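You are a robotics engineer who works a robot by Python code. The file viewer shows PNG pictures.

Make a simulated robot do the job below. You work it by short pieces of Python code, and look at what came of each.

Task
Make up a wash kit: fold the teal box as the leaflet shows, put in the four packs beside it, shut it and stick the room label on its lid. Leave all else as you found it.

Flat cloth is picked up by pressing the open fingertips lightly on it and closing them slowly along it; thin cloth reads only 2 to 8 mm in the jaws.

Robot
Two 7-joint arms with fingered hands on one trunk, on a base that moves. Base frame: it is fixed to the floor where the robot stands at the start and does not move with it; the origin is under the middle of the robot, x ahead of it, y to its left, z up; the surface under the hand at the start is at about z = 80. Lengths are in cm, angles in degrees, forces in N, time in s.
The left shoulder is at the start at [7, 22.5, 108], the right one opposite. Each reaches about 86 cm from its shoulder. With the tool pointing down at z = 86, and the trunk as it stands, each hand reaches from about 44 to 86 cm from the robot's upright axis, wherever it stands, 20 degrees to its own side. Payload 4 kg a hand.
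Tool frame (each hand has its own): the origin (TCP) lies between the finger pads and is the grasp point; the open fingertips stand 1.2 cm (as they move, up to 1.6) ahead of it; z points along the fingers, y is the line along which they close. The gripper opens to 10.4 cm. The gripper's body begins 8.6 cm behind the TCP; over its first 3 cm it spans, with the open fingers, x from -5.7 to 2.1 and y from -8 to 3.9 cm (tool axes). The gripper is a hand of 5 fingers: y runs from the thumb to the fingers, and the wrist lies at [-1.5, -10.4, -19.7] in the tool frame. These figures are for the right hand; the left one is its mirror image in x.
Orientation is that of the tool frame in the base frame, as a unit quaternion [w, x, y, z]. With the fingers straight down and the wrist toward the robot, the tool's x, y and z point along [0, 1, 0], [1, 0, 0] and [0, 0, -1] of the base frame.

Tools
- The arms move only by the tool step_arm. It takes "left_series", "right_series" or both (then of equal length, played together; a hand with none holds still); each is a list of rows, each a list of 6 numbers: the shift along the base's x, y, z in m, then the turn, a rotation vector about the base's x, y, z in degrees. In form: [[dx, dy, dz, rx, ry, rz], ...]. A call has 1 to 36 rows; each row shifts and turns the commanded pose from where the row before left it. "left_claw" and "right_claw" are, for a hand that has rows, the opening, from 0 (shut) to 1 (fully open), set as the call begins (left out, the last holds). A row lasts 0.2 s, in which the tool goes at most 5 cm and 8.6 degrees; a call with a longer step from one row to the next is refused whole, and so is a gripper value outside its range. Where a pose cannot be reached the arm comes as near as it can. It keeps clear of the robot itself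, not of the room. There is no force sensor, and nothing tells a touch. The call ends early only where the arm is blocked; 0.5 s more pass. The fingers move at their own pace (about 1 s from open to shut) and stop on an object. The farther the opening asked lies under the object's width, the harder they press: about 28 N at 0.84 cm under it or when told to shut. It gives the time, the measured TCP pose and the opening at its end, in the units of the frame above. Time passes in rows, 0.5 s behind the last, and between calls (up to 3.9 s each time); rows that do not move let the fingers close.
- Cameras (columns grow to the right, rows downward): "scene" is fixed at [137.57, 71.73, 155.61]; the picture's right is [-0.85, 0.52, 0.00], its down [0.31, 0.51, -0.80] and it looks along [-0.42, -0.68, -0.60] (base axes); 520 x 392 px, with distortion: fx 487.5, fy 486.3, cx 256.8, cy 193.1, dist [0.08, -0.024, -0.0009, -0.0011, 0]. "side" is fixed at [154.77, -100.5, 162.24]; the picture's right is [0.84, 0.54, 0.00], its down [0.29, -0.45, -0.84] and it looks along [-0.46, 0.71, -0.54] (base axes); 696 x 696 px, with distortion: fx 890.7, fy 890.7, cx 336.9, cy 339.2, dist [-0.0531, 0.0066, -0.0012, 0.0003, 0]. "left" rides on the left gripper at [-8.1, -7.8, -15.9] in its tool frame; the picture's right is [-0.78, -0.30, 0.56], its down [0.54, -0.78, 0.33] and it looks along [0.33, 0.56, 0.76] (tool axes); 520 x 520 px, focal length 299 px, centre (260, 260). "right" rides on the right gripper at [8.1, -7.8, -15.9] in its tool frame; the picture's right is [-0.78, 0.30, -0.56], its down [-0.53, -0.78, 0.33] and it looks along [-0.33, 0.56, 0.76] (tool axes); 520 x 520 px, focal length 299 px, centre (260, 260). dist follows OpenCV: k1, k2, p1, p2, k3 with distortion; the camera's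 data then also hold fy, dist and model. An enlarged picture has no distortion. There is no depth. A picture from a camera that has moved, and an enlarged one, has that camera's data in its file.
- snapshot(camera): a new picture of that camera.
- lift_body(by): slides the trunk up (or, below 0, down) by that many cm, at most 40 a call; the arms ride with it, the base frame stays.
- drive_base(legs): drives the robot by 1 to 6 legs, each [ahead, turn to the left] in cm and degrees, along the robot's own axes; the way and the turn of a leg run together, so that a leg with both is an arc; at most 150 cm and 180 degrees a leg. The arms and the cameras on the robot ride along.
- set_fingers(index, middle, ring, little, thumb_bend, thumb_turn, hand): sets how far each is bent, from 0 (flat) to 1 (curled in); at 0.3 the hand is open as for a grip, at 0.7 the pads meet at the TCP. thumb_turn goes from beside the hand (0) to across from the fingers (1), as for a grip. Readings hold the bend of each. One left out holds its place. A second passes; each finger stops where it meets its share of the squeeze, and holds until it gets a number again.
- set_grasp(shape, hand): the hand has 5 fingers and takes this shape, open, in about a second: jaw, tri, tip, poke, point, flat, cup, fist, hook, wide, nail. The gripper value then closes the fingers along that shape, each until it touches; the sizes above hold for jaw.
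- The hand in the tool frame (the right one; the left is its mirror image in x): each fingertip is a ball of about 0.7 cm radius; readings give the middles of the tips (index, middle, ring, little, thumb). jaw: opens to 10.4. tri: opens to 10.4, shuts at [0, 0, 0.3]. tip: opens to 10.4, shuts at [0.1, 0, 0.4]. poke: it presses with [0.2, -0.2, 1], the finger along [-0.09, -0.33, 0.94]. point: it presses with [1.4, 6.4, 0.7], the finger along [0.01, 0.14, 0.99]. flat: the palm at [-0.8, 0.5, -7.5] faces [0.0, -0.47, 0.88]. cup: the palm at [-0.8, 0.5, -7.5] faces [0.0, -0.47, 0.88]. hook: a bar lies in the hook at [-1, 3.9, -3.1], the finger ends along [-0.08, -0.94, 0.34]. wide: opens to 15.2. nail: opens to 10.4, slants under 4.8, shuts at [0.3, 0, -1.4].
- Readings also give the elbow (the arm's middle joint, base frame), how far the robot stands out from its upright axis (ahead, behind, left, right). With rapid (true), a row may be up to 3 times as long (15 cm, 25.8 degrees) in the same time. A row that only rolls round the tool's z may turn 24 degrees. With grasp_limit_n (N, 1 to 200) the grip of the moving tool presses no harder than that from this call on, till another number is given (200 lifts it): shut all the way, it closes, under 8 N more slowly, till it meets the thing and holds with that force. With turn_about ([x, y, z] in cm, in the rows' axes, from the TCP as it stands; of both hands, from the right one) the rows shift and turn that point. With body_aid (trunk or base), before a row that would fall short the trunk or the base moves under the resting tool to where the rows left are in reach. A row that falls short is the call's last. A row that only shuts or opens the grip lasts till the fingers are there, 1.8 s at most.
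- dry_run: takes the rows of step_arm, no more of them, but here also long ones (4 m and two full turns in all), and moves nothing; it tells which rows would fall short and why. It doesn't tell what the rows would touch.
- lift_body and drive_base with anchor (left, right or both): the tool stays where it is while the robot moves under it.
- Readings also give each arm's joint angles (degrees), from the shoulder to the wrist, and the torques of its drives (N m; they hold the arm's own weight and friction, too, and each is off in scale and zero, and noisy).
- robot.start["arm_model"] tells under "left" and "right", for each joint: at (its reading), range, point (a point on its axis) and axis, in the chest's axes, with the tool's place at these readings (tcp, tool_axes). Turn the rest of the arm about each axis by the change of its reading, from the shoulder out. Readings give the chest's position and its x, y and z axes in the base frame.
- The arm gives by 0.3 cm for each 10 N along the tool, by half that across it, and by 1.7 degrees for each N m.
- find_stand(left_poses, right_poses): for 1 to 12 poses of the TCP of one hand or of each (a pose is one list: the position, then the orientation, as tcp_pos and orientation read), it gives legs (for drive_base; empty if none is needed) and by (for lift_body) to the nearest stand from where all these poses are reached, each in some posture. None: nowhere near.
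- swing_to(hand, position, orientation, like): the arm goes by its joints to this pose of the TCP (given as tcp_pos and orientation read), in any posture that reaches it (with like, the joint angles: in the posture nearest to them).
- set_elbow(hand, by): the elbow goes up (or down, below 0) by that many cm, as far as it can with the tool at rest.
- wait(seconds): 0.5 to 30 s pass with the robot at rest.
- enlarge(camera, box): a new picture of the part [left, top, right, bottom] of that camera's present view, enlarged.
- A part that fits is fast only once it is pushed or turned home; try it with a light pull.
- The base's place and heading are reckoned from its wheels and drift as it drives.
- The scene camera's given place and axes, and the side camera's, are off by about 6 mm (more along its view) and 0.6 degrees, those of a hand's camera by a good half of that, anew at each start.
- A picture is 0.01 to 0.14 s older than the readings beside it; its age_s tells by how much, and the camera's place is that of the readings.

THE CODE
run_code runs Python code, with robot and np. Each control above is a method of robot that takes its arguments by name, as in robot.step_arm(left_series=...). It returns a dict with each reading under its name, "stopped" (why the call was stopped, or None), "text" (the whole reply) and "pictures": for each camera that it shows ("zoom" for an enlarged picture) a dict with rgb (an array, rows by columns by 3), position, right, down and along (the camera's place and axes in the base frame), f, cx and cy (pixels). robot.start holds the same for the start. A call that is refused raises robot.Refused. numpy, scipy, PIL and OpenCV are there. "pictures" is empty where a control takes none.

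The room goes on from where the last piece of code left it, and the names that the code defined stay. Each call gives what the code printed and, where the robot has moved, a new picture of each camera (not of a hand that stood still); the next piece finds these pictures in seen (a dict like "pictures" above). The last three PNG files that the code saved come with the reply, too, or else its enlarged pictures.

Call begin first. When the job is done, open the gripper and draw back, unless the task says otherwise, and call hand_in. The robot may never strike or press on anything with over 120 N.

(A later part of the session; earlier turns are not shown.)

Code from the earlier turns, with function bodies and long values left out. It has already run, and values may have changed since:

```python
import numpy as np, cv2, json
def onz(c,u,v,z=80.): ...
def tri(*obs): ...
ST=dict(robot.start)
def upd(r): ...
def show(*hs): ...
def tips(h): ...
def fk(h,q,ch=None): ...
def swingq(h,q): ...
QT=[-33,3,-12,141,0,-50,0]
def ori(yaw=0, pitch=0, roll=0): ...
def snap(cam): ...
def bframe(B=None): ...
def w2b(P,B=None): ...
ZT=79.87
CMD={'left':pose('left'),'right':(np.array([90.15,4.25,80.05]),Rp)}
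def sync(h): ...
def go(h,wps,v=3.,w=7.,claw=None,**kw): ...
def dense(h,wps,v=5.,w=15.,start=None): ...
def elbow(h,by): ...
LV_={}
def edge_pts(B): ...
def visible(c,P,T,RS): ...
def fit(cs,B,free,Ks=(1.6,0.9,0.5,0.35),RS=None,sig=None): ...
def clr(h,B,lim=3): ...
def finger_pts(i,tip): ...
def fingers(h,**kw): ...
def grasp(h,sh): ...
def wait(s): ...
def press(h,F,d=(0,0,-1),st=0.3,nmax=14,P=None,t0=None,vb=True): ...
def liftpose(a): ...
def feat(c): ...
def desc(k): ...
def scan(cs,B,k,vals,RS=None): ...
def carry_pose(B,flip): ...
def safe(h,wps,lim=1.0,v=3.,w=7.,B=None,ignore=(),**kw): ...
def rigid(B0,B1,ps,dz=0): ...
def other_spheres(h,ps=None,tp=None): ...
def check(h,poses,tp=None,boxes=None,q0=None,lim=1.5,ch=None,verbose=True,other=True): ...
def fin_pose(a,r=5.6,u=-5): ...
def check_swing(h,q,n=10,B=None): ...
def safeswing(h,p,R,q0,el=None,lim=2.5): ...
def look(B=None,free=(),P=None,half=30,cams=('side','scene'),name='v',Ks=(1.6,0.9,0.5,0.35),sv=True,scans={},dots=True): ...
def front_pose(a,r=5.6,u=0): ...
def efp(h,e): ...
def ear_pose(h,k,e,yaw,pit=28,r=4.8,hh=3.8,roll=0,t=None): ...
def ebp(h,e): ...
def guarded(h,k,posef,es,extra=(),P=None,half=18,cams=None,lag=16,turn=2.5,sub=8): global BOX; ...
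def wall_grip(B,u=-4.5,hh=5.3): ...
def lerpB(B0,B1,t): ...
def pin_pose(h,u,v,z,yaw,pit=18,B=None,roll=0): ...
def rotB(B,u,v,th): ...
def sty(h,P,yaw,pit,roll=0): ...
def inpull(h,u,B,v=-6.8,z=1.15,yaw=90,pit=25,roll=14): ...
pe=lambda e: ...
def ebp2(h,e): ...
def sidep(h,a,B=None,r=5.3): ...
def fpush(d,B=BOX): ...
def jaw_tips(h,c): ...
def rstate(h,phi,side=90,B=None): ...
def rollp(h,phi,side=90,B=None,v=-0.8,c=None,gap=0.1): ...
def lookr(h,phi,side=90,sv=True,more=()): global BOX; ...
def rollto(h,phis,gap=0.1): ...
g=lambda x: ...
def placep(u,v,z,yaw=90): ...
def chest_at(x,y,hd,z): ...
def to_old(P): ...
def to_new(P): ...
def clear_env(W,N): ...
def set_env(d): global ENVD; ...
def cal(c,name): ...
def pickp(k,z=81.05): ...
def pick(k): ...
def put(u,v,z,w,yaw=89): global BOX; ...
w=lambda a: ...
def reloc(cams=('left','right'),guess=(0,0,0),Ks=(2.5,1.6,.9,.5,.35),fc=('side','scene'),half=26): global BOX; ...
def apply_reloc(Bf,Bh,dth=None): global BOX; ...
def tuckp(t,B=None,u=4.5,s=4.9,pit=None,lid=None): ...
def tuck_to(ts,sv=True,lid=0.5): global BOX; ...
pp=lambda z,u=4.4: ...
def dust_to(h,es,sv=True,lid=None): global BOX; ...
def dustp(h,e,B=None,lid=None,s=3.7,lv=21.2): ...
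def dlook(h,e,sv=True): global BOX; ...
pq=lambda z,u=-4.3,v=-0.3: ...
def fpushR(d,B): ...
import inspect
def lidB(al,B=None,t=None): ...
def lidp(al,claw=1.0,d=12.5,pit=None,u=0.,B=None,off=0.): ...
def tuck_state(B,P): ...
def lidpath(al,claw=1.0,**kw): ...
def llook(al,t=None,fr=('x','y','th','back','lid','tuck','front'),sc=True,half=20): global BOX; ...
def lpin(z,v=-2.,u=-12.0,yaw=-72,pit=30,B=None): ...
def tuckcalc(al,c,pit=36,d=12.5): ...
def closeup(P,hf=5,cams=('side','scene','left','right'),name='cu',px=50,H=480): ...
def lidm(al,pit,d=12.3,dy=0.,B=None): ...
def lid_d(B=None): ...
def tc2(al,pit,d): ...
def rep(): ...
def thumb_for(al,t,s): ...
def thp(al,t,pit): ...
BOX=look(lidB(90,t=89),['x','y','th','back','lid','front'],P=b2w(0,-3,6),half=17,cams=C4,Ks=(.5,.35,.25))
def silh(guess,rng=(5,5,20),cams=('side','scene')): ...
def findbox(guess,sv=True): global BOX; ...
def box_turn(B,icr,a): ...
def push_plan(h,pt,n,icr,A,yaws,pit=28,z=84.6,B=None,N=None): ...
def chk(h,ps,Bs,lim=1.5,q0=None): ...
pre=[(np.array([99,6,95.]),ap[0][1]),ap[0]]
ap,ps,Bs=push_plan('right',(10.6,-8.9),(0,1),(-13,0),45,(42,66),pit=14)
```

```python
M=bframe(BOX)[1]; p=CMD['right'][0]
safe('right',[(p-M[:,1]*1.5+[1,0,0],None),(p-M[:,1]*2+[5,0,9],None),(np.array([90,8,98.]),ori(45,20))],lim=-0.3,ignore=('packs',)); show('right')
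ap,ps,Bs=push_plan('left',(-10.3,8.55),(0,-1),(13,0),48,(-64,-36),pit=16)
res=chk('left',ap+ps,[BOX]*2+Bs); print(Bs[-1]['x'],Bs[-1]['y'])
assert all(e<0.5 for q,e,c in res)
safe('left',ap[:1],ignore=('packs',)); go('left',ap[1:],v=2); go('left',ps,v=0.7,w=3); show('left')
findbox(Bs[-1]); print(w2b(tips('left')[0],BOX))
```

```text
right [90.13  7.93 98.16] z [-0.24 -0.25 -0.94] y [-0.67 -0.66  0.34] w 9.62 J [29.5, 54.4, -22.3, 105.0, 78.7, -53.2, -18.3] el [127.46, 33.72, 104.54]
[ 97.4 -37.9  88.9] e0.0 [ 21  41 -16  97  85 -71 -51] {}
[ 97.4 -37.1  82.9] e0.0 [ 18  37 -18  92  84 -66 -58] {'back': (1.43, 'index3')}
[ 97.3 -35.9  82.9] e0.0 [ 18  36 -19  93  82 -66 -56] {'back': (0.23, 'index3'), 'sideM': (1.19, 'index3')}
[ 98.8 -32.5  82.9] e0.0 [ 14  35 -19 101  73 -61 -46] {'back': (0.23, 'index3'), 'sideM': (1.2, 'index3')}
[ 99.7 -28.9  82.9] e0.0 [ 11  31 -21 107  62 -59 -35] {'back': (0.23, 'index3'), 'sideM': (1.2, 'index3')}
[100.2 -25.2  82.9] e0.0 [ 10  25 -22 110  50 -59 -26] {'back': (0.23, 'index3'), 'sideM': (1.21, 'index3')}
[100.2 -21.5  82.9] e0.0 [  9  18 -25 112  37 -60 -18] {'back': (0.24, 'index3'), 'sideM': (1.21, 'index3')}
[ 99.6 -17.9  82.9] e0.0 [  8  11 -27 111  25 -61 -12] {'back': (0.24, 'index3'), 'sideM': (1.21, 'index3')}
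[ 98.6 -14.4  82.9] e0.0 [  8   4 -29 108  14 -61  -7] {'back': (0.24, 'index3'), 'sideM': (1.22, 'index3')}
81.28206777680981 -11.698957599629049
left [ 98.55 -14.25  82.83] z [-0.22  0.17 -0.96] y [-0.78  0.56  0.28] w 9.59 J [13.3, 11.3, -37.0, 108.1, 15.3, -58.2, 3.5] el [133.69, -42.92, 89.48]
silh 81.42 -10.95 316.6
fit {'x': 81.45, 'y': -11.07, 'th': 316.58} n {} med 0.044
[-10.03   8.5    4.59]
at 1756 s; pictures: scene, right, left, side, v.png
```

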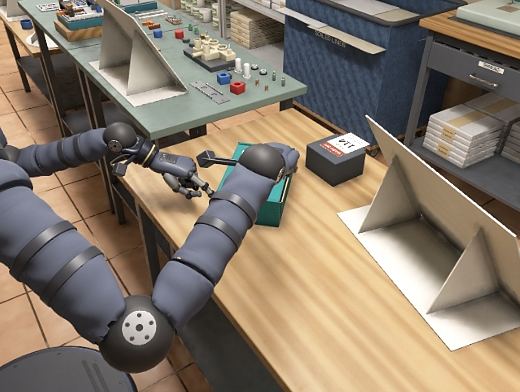

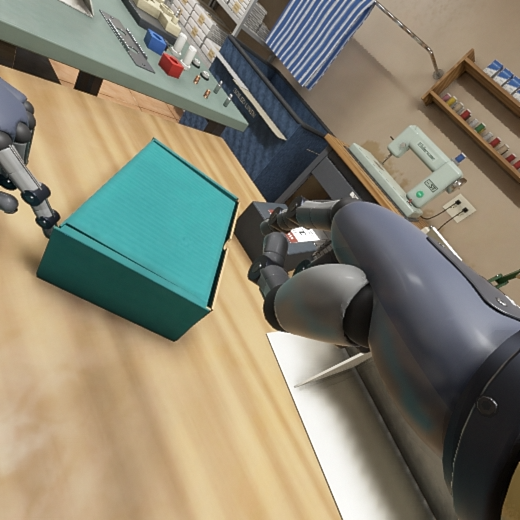

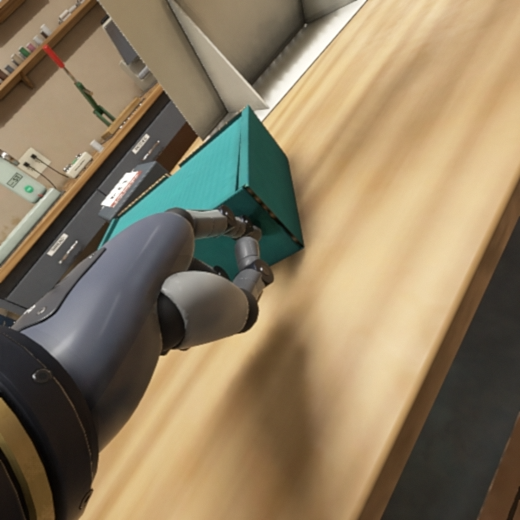

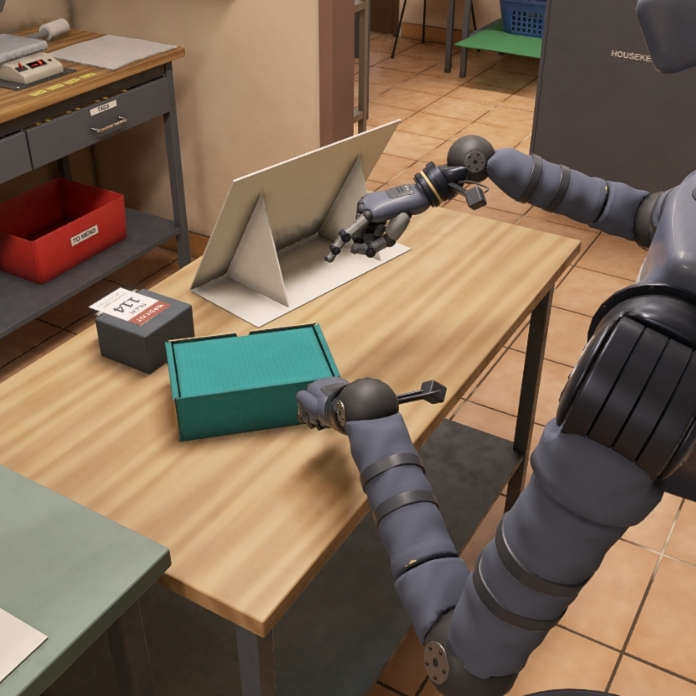

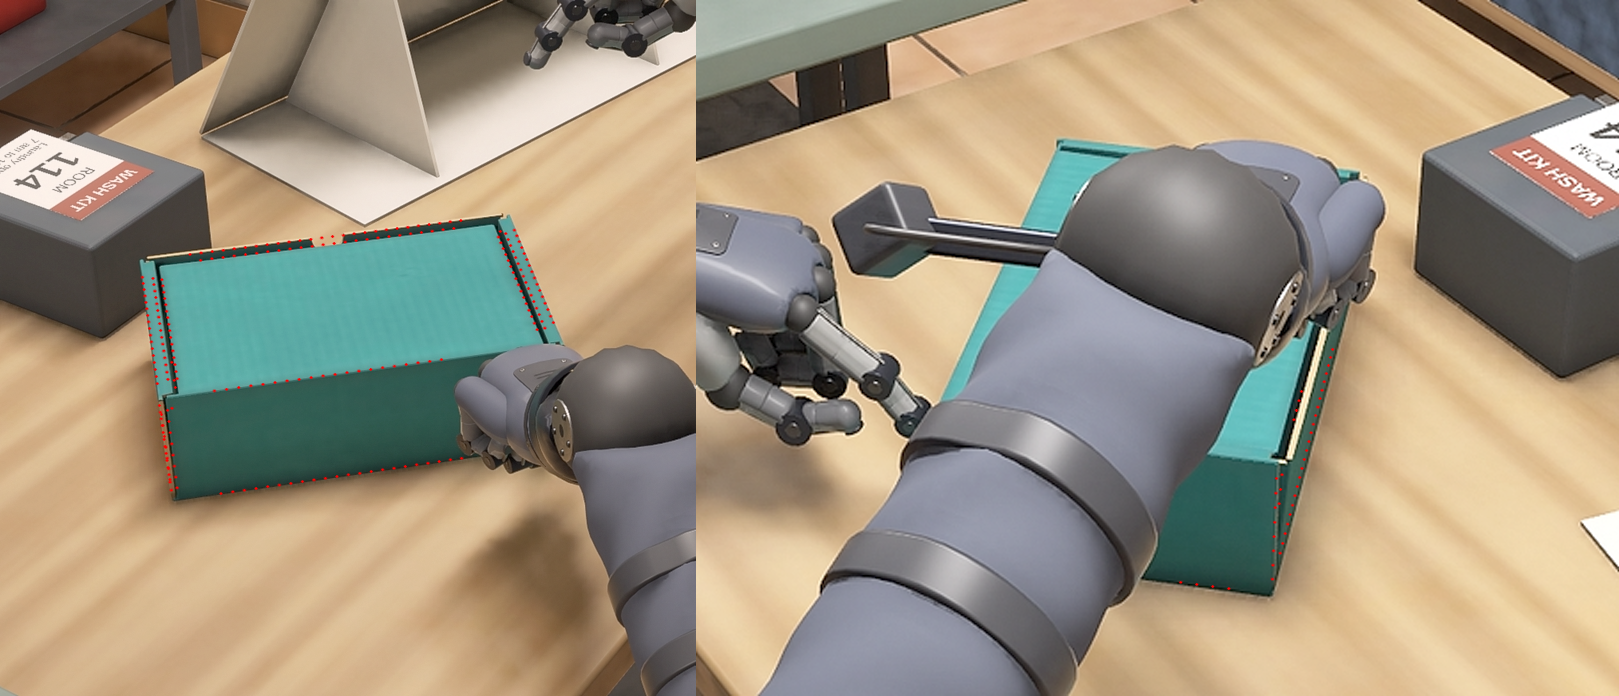

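```python
M=bframe(BOX)[1]; p=CMD['left'][0]
safe('left',[(p+M[:,1]*2,None),(p+M[:,1]*3+[0,-2,9],None),(np.array([103,-38,97.]),ori(-25,25))],lim=-0.3,ignore=('packs',)); show('left')
ap,ps,Bs=push_plan('right',(-13.1,-6.2),(1,0),(0,20),45,(42,62),pit=16)
res=chk('right',ap+ps,[BOX]*2+Bs,lim=3); print(Bs[-1]['x'],Bs[-1]['y'])
cS,cC=LV_['dside'],LV_['dscene']; kS=cS['rgb'].shape[0]/760; kC=cC['rgb'].shape[0]/760
prs=[((612,315),(1236-760,483)),((398,456),(951-760,293)),((36,327),(1423-760,116)),((256,194),(1714-760,293))]
LC=[tri((cS,(a[0]+.5)*kS-.5,(a[1]+.5)*kS-.5),(cC,(b[0]+.5)*kC-.5,(b[1]+.5)*kC-.5)) for a,b in prs]; print(LC)
```

```text
left [102.99 -37.73  97.03] z [-0.38  0.18 -0.91] y [-0.82  0.38  0.42] w 0.0 J [-3.8, 40.6, 1.8, 136.4, 45.0, -59.2, 4.4] el [143.19, -58.62, 95.66]
[90.9  9.2 88.9] e0.0 [ 22  53 -25 101  73 -46 -21] {}
[90.4  8.6 82.9] e0.0 [ 20  48 -28  94  73 -41 -28] {'front': (2.24, 'index3'), 'sideM': (1.34, 'index3'), 'topM': (2.71, 'index3')}
[89.5  7.8 82.9] e0.0 [ 21  46 -29  93  71 -42 -27] {'front': (1.37, 'index3'), 'lid': (2.55, 'index3'), 'sideM': (0.14, 'index3'), 'topM': (1.76, 'index2')}
[85.7  6.4 82.9] e0.0 [ 29  40 -31  82  76 -46 -36] {'front': (1.37, 'index3'), 'lid': (2.55, 'index3'), 'sideM': (0.13, 'index3'), 'topM': (1.75, 'index2')}
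[82.1  4.6 82.9] e0.0 [ 37  34 -32  71  79 -49 -45] {'front': (1.36, 'index3'), 'lid': (2.55, 'index3'), 'sideM': (0.13, 'index3'), 'topM': (1.75, 'index2')}
[78.8  2.4 82.9] e0.0 [ 44  27 -33  58  81 -52 -54] {'front': (1.36, 'index3'), 'lid': (2.54, 'index3'), 'sideM': (0.13, 'index3'), 'topM': (1.73, 'index2')}
[75.9 -0.2 82.9] e0.0 [ 52  20 -33  42  83 -54 -64] {'front': (1.36, 'index3'), 'lid': (2.53, 'index3'), 'sideM': (0.12, 'index3'), 'topM': (1.71, 'index2')}
[73.2 -3.2 82.9] e0.0 [ 66   8 -30  10  87 -56 -84] {'front': (1.35, 'index3'), 'lid': (2.52, 'index3'), 'sideM': (0.12, 'index3'), 'topM': (1.69, 'index2')}
[71.1 -6.5 82.9] e2.8 [ 68   4 -30   7  87 -52 -86] {'leaf': (2.43, 'cuff'), 'front': (1.35, 'index3'), 'lid': (2.5, 'index3'), 'sideM': (0.12, 'index3'), 'topM': (1.66, 'index2')}
75.98382023004913 -25.36754037227461
[(array([60.07, -5.12, 87.25]), [0.04, 0.04]), (array([ 60.37, -12.71,  87.28]), [0.01, 0.01]), (array([ 48.98, -13.12,  87.29]), [0.03, 0.03]), (array([48.69, -5.52, 87.26]), [0.03, 0.03])]
at 1759 s; pictures: scene, left, side
```

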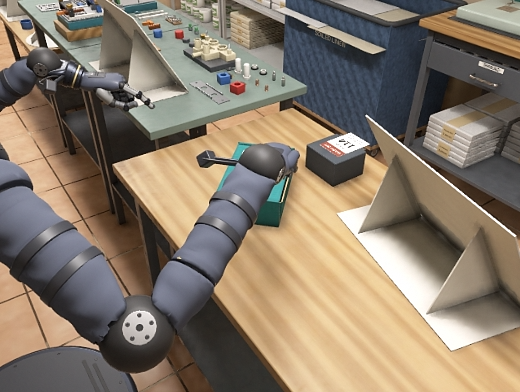

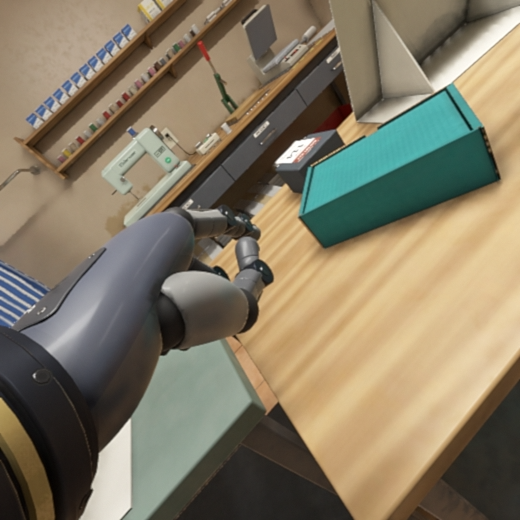

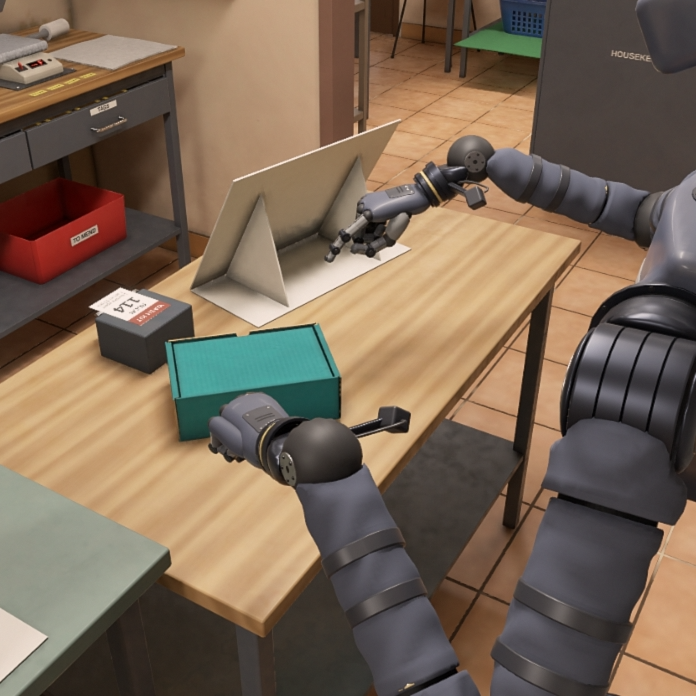

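```python
ap,ps,Bs=push_plan('right',(-13.1,-5.6),(1,0),(0,22),36,(40,50),pit=22)
res=chk('right',ap+ps,[BOX]*2+Bs,lim=3); print(Bs[-1]['x'],Bs[-1]['y'])
assert all(e<0.3 and c['leaf'][0]>3 and c['disp'][0]>3 for q,e,c in res)
safe('right',ap[:1],ignore=('packs',)); go('right',ap[1:],v=2); go('right',ps,v=0.7,w=3); show('right')
findbox(Bs[-1]); print(w2b(tips('right')[0],BOX))
```

```text
[91.4  8.6 88.2] e0.0 [ 15  52 -22 103  72 -38 -22] {}
[90.8  8.  82.2] e0.0 [ 14  47 -25  95  74 -33 -31] {'front': (2.62, 'index3'), 'sideM': (1.34, 'index3'), 'topM': (2.8, 'index3')}
[90.   7.1 82.2] e0.0 [ 16  45 -26  94  73 -34 -30] {'front': (1.88, 'index3'), 'lid': (2.63, 'index3'), 'sideM': (0.14, 'index3'), 'topM': (1.95, 'index2')}
[86.3  5.6 82.2] e0.0 [ 23  40 -28  86  76 -37 -36] {'front': (1.87, 'index3'), 'lid': (2.63, 'index3'), 'sideM': (0.13, 'index3'), 'topM': (1.94, 'index2')}
[82.9  3.7 82.2] e0.0 [ 30  35 -30  76  78 -40 -42] {'front': (1.87, 'index3'), 'lid': (2.62, 'index3'), 'sideM': (0.13, 'index3'), 'topM': (1.92, 'index2')}
[79.7  1.4 82.2] e0.0 [ 37  29 -32  67  80 -42 -48] {'front': (1.87, 'index3'), 'lid': (2.62, 'index3'), 'sideM': (0.12, 'index3'), 'topM': (1.9, 'index2')}
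[76.9 -1.3 82.2] e0.0 [ 43  23 -32  56  81 -44 -55] {'front': (1.86, 'index3'), 'lid': (2.61, 'index3'), 'sideM': (0.12, 'index3'), 'topM': (1.86, 'index2')}
[74.5 -4.3 82.2] e0.0 [ 49  16 -32  43  83 -45 -62] {'front': (1.86, 'index3'), 'lid': (2.59, 'index3'), 'sideM': (0.12, 'index3'), 'topM': (1.82, 'index2')}
75.61328086011751 -23.349618708399145
right [74.42 -4.65 82.07] z [-0.24 -0.29 -0.93] y [-0.6  -0.71  0.37] w 0.0 J [49.1, 16.1, -33.6, 43.3, 84.2, -43.5, -61.9] el [114.81, 14.53, 101.01]
silh 73.78 -23.8 347.0
fit {'x': 73.93, 'y': -24.01, 'th': 347.07} n {} med 0.053
[-13.12  -5.27   4.43]
at 1768 s; pictures: scene, right, side, v.png
```

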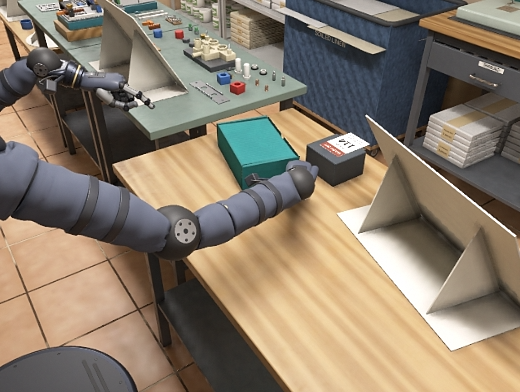

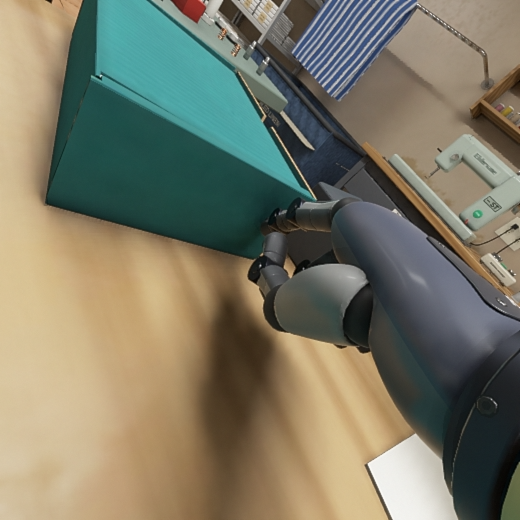

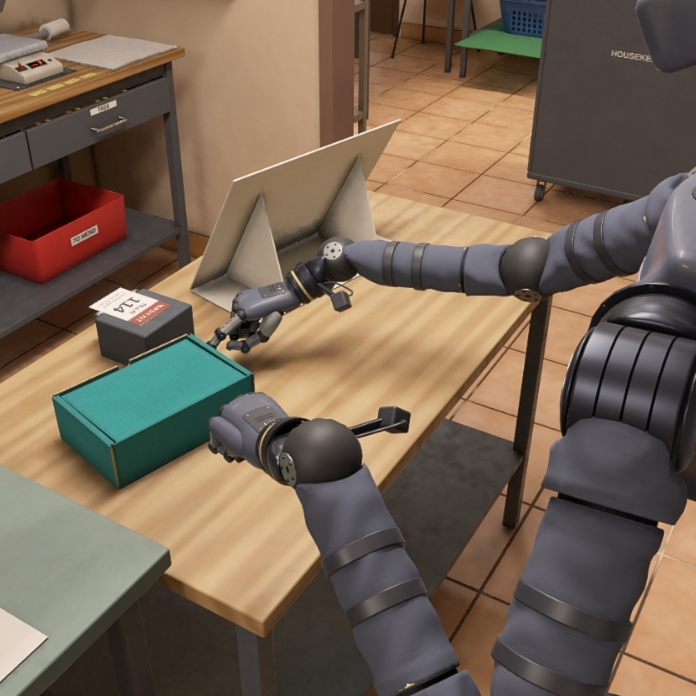

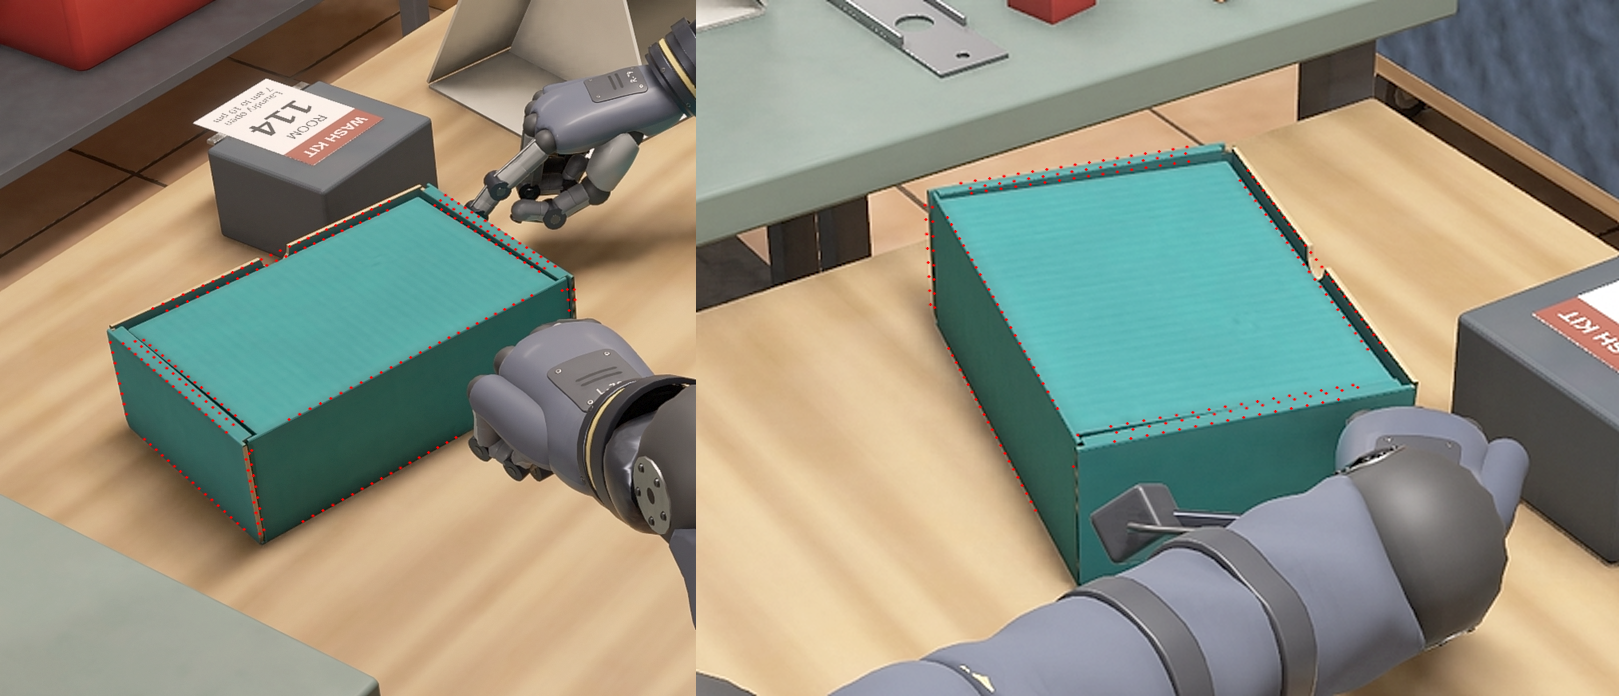

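```python
M=bframe(BOX)[1]; p=CMD['right'][0]
safe('right',[(p-M[:,0]*1.2+[1,0,0],None),(p-M[:,0]*1.5+[5,0,9],None),(np.array([95,6,98.]),ori(15,30))],lim=-0.3,ignore=('packs',))
r=upd(robot.lift_body(by=20)); sync('left'); sync('right'); show(); print(ST['chest position'],ST['robot x, y, heading'])
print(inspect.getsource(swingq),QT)
for h in ('left','right'):
    p,R,pts=fk(h,QT); print(h,p.round(),pts[3].round(),check_swing(h,QT))
```

```text
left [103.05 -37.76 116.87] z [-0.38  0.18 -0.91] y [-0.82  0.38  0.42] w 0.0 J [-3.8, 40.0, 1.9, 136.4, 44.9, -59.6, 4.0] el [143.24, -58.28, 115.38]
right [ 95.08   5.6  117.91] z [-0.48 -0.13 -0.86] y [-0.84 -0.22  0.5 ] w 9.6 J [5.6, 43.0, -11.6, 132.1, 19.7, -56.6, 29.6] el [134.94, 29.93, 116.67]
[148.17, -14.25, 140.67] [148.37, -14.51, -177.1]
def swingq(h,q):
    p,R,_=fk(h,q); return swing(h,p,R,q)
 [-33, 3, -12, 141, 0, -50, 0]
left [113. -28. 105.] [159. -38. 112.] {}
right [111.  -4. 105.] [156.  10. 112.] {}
at 1774 s; pictures: scene, right, left, side
```

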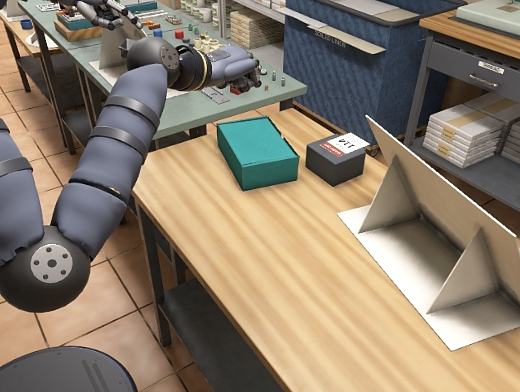

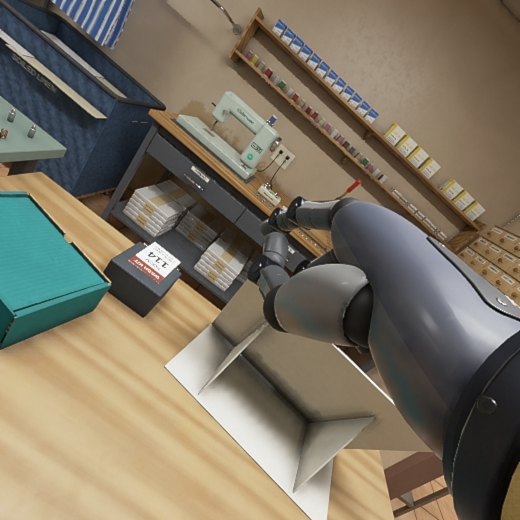

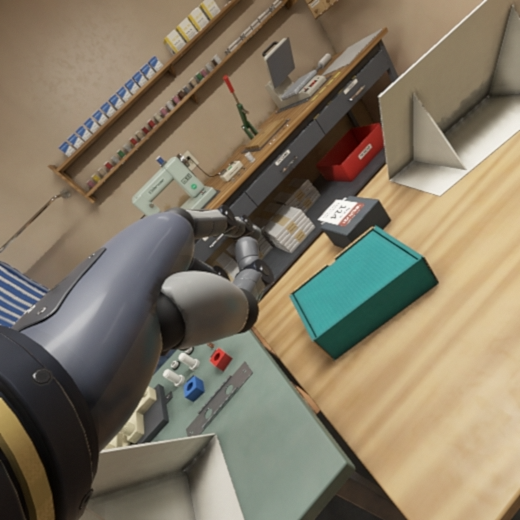

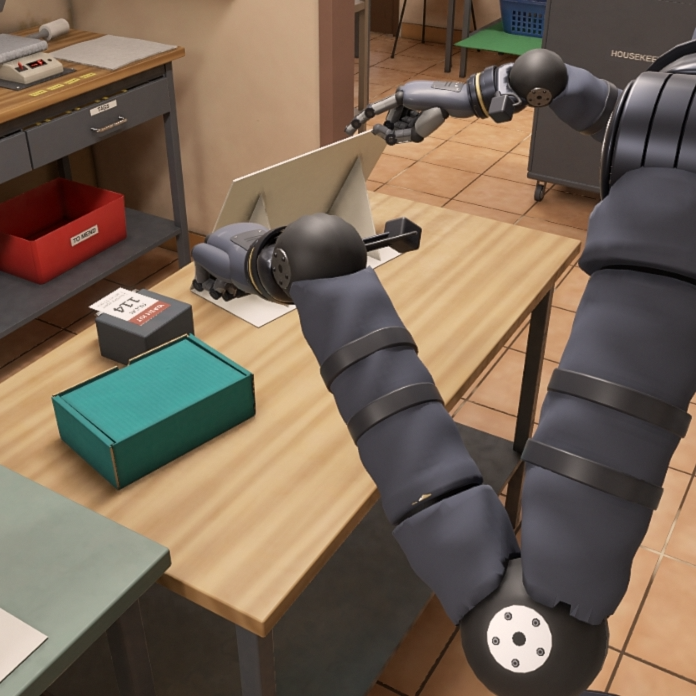

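```python
findbox(BOX,sv=False); BOXW=dict(BOX)
for h in ('left','right'): swingq(h,QT); sync(h)
show(); print(ST['stands out'])
```

```text
silh 73.76 -23.94 346.87
fit {'x': 73.92, 'y': -24.04, 'th': 347.28} n {} med 0.056
left [112.62 -28.37 105.12] z [-0.34  0.12 -0.93] y [-0.93  0.12  0.36] w 0.0 J [-32.5, 3.7, -12.4, 140.9, -0.6, -50.4, 1.0] el [158.68, -38.22, 112.02]
right [111.49  -3.54 105.16] z [-0.33 -0.16 -0.93] y [-0.91 -0.21  0.36] w 9.6 J [-32.9, 3.6, -11.8, 140.9, 0.5, -49.8, 0.3] el [156.37, 10.18, 111.85]
[42.9, 27.0, 30.8, 30.8]
at 1778 s; pictures: scene, right, left, side, 1927_zoom.png, 1928_zoom.png, 1929_zoom.png
```

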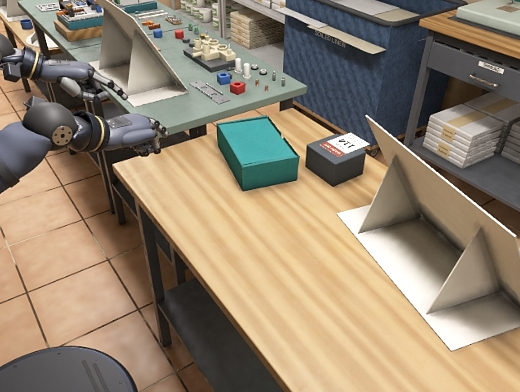

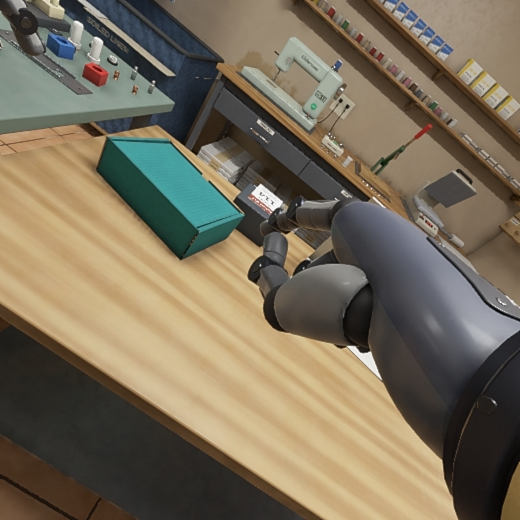

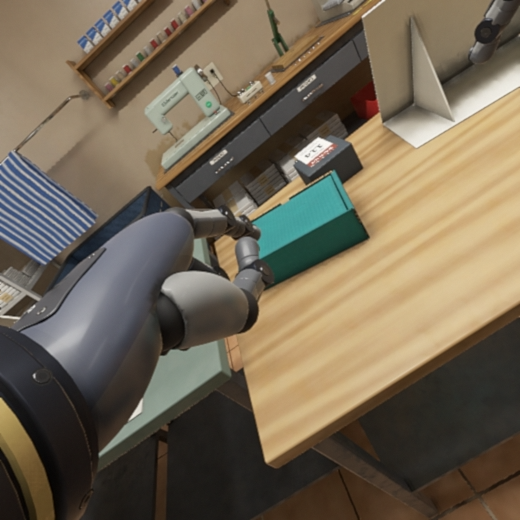

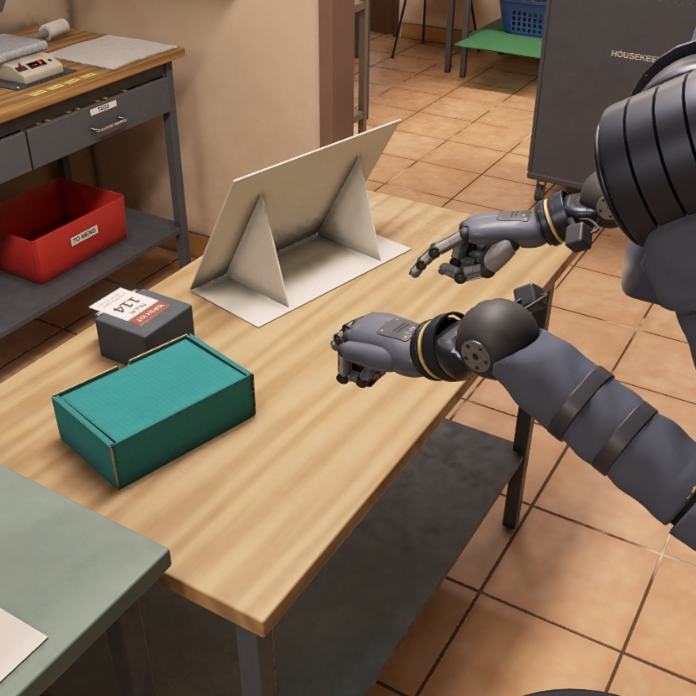

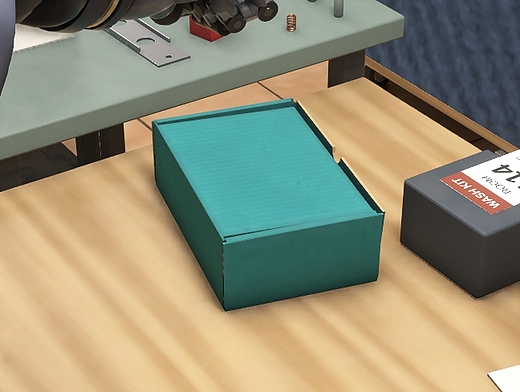

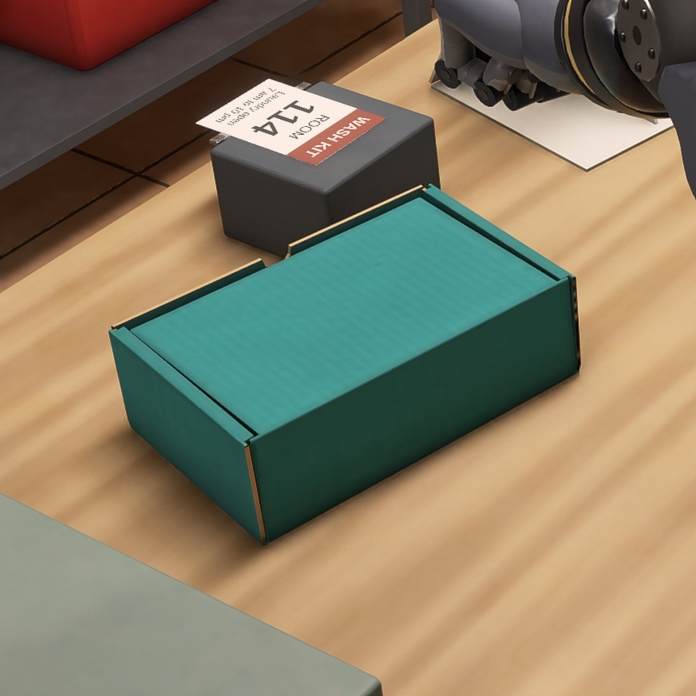

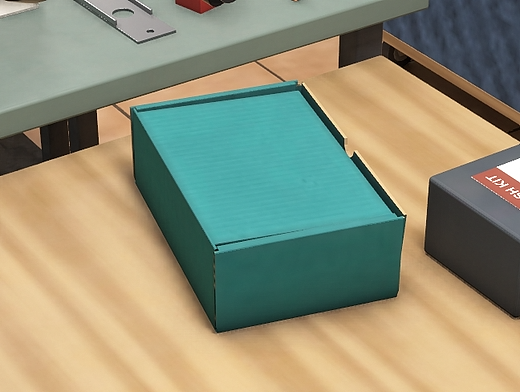

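```python
c=snap('side'); print(onz(c,512,528,0),onz(c,504,524,0),onz(c,519,524,0),onz(c,581,240,ZT))
def drive(legs):
    r=upd(robot.drive_base(legs=[[float(a),float(b)] for a,b in legs])); sync('left'); sync('right')
    print(r['stopped'],ST['robot x, y, heading'],[l for l in r['text'].split('\n') if ':' not in l or 'bump' in l or 'stop' in l]); return r
drive([[0,-92.9]])
drive([[45,0]]);
```

```text
[100.78  64.8    0.  ] [98.46 65.01  0.  ] [101.71  67.1    0.  ] [104.53  70.83  79.87]
None [148.06, -14.24, 94.5] []
None [145.01, 29.53, 94.0] []
at 1785 s; pictures: scene, right, left, side
```

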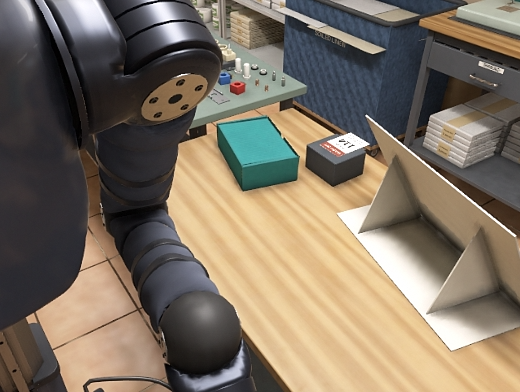

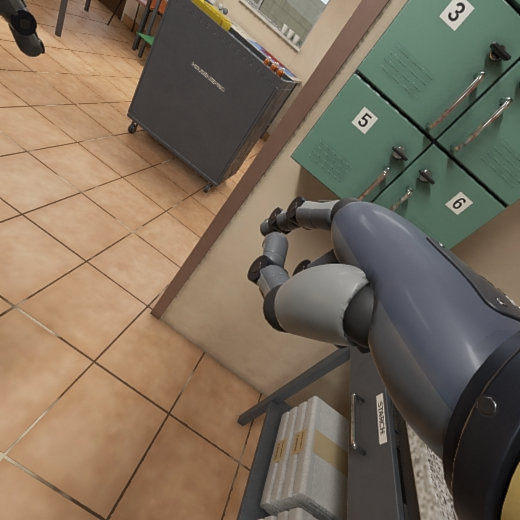

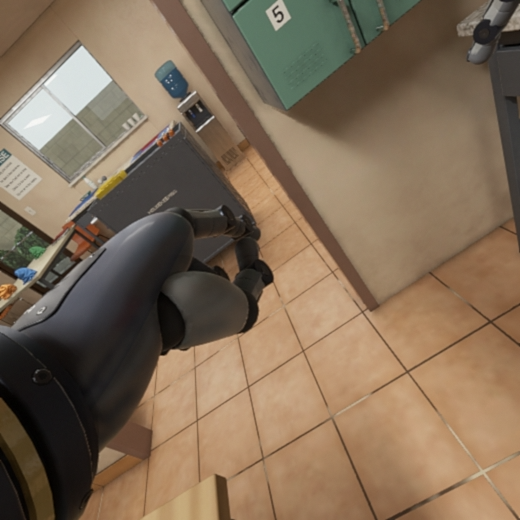

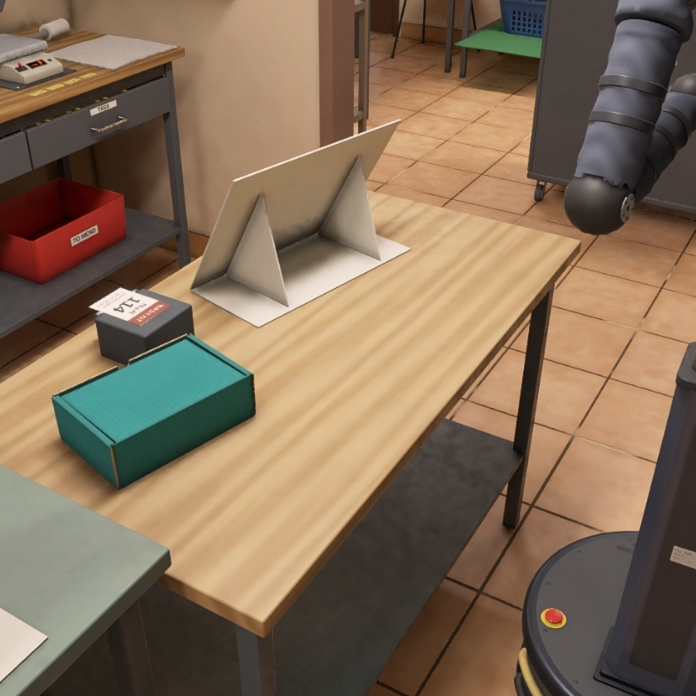

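```python
cL,cR=snap('left'),snap('right')
print('locker',tri((cL,287,109),(cR,292,157)),'wall',tri((cL,377,308),(cR,156,318)),onz(cL,377,308,0),onz(cR,156,318,0))
print('table corner',onz(cL,214,474,ZT),onz(cL,226,477,ZT-3.5))
print('other wall end',onz(cL,152,452,0),onz(cL,152,430,0))
c=snap('side'); print(onz(c,553,618,30))
```

```text
locker (array([147.32, 121.48, 100.  ]), [0.09, 0.09]) wall (array([140.81, 144.76,  -3.95]), [0.01, 0.01]) [140.64 141.68   0.  ] [141.14 141.75   0.  ]
table corner [105.26  70.39  79.87] [104.68  70.97  76.37]
other wall end [  0.   139.42   0.  ] [ -1.86 152.15   0.  ]
[126.58  17.27  30.  ]
at 1785 s; pictures: none, as the robot has not moved
```

```python
LEG=np.array([102.5,66.7]); LOCK=np.array([147.3,121.5])
def rp(): x,y,h=ST['robot x, y, heading']; return np.array([x,y]),h
def wrap(a): return (a+180)%360-180
def tangent(Cc,r):
    p,h=rp(); d=p-Cc; D=np.linalg.norm(d); a=np.degrees(np.arctan2(d[1],d[0]))+np.degrees(np.arccos(min(1,r/D))); return wrap(a+90-h),np.sqrt(max(0,D*D-r*r))
def rrep():
    p,h=rp(); print('leg %.1f lock %.1f'%(np.linalg.norm(p-LEG),np.linalg.norm(p-LOCK)),'ang %.1f head %.1f'%(np.degrees(np.arctan2(*(p-LEG)[::-1])),h))
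a,L=tangent(LEG,33.5); drive([[0,a]]); a,L=tangent(LEG,33.5); print(a,L)
if abs(a)>1.2: drive([[0,a]])
drive([[L,0]]); rrep()
```

```text
None [144.48, 29.3, 102.5] []
-0.7701382804832235 45.153409616550555
None [135.55, 72.92, 101.5] []
leg 33.6 lock 50.0 ang 10.7 head 101.5
at 1789 s; pictures: scene, right, left, side
```

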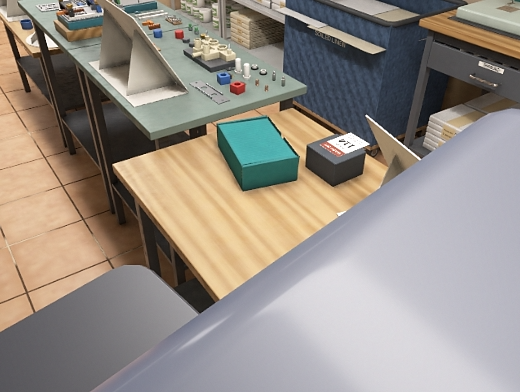

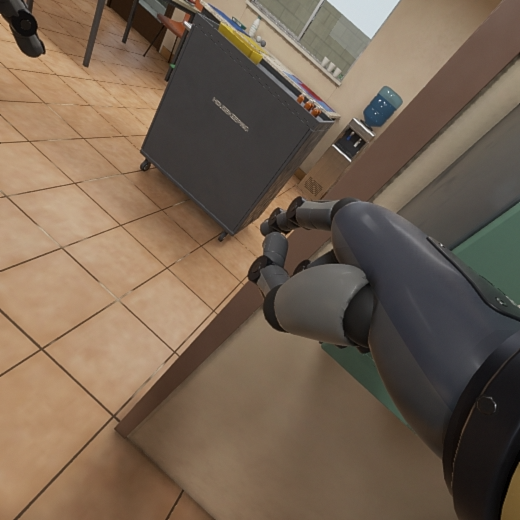

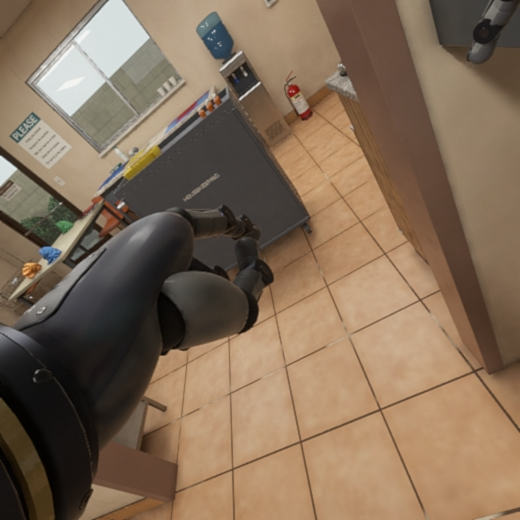

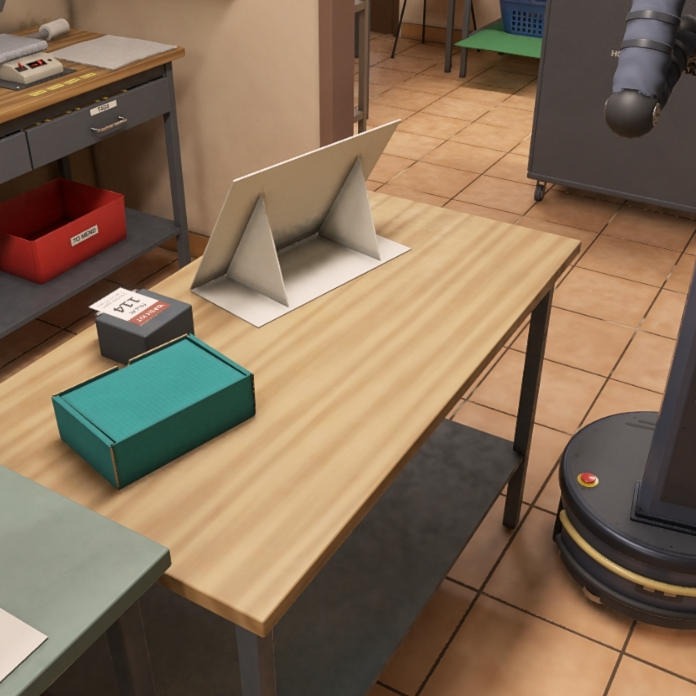

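```python
drive([[33.5*np.radians(39),39]]); rrep()
```

```text
None [124.22, 90.92, 140.5] []
leg 32.5 lock 38.3 ang 48.1 head 140.5
at 1792 s; pictures: scene, right, left, side
```

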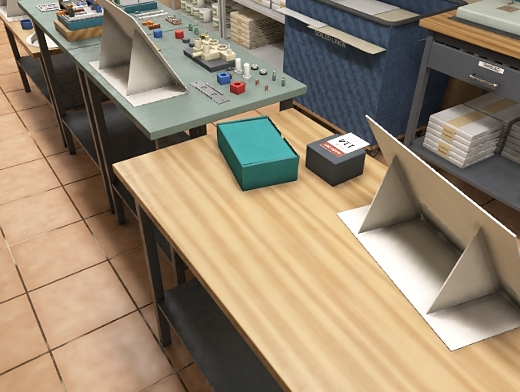

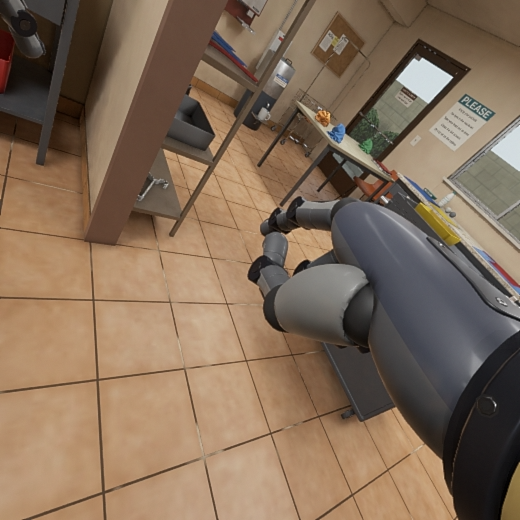

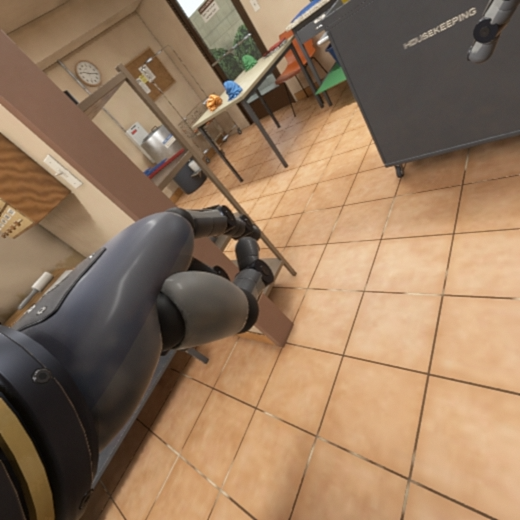

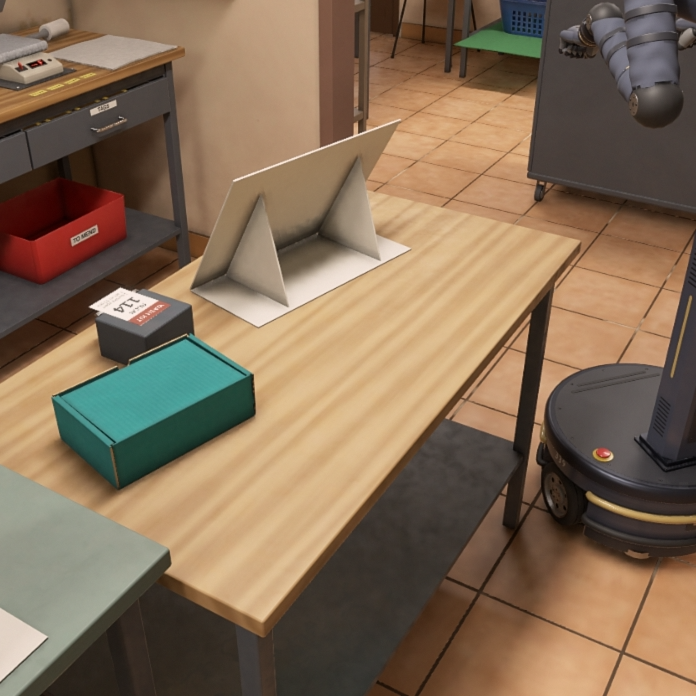

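```python
drive([[3,0],[35*np.radians(39.5),39.5]]); rrep()
drive([[30,0]]); rrep()
```

```text
None [100.71, 100.94, -179.2] []
leg 34.3 lock 50.9 ang 93.0 head -179.2
None [71.3, 100.63, -179.2] []
leg 46.1 lock 78.8 ang 132.6 head -179.2
at 1797 s; pictures: scene, right, left, side
```

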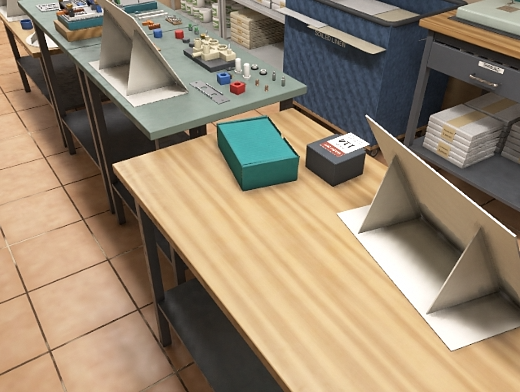

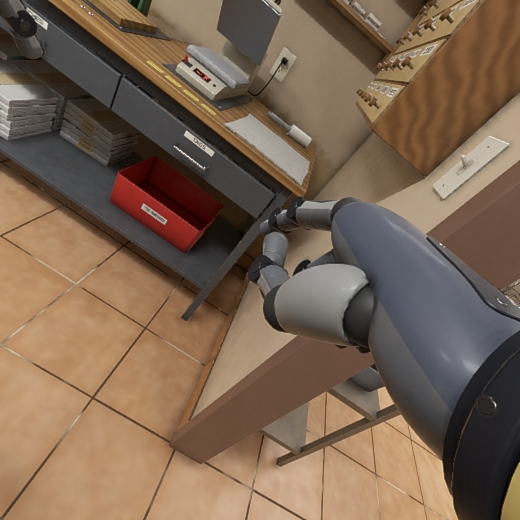

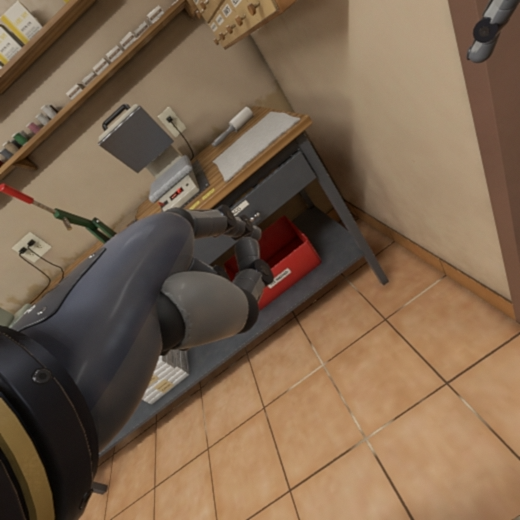

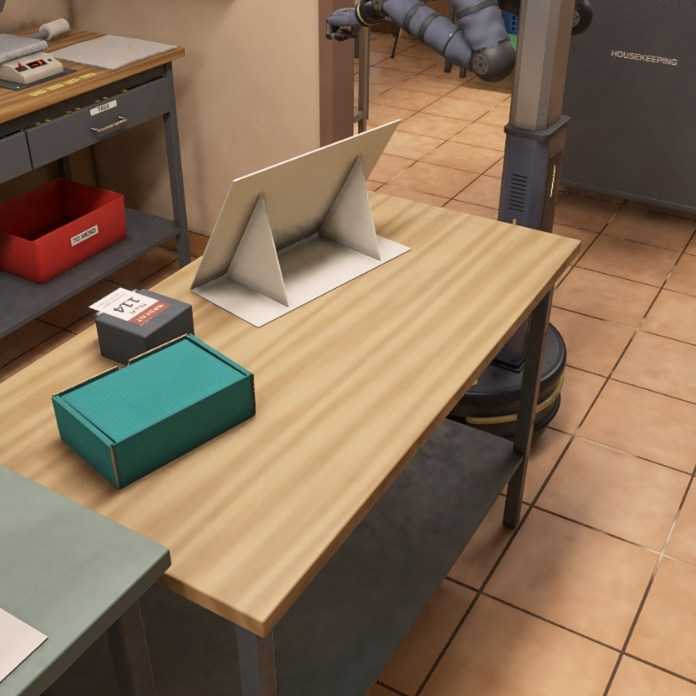

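```python
cR=snap('right'); print(onz(cR,172,444,0),onz(cR,201,464,0),'bench leg',onz(cR,186,319,0))
drive([[28,0],[38*np.radians(45),45]]); rrep()
```

```text
[ -0.75 136.35   0.  ] [ -0.29 149.4    0.  ] bench leg [-50.7  115.13   0.  ]
None [17.26, 89.8, -136.2] []
leg 88.3 lock 133.8 ang 164.8 head -136.2
at 1802 s; pictures: scene, right, left, side
```

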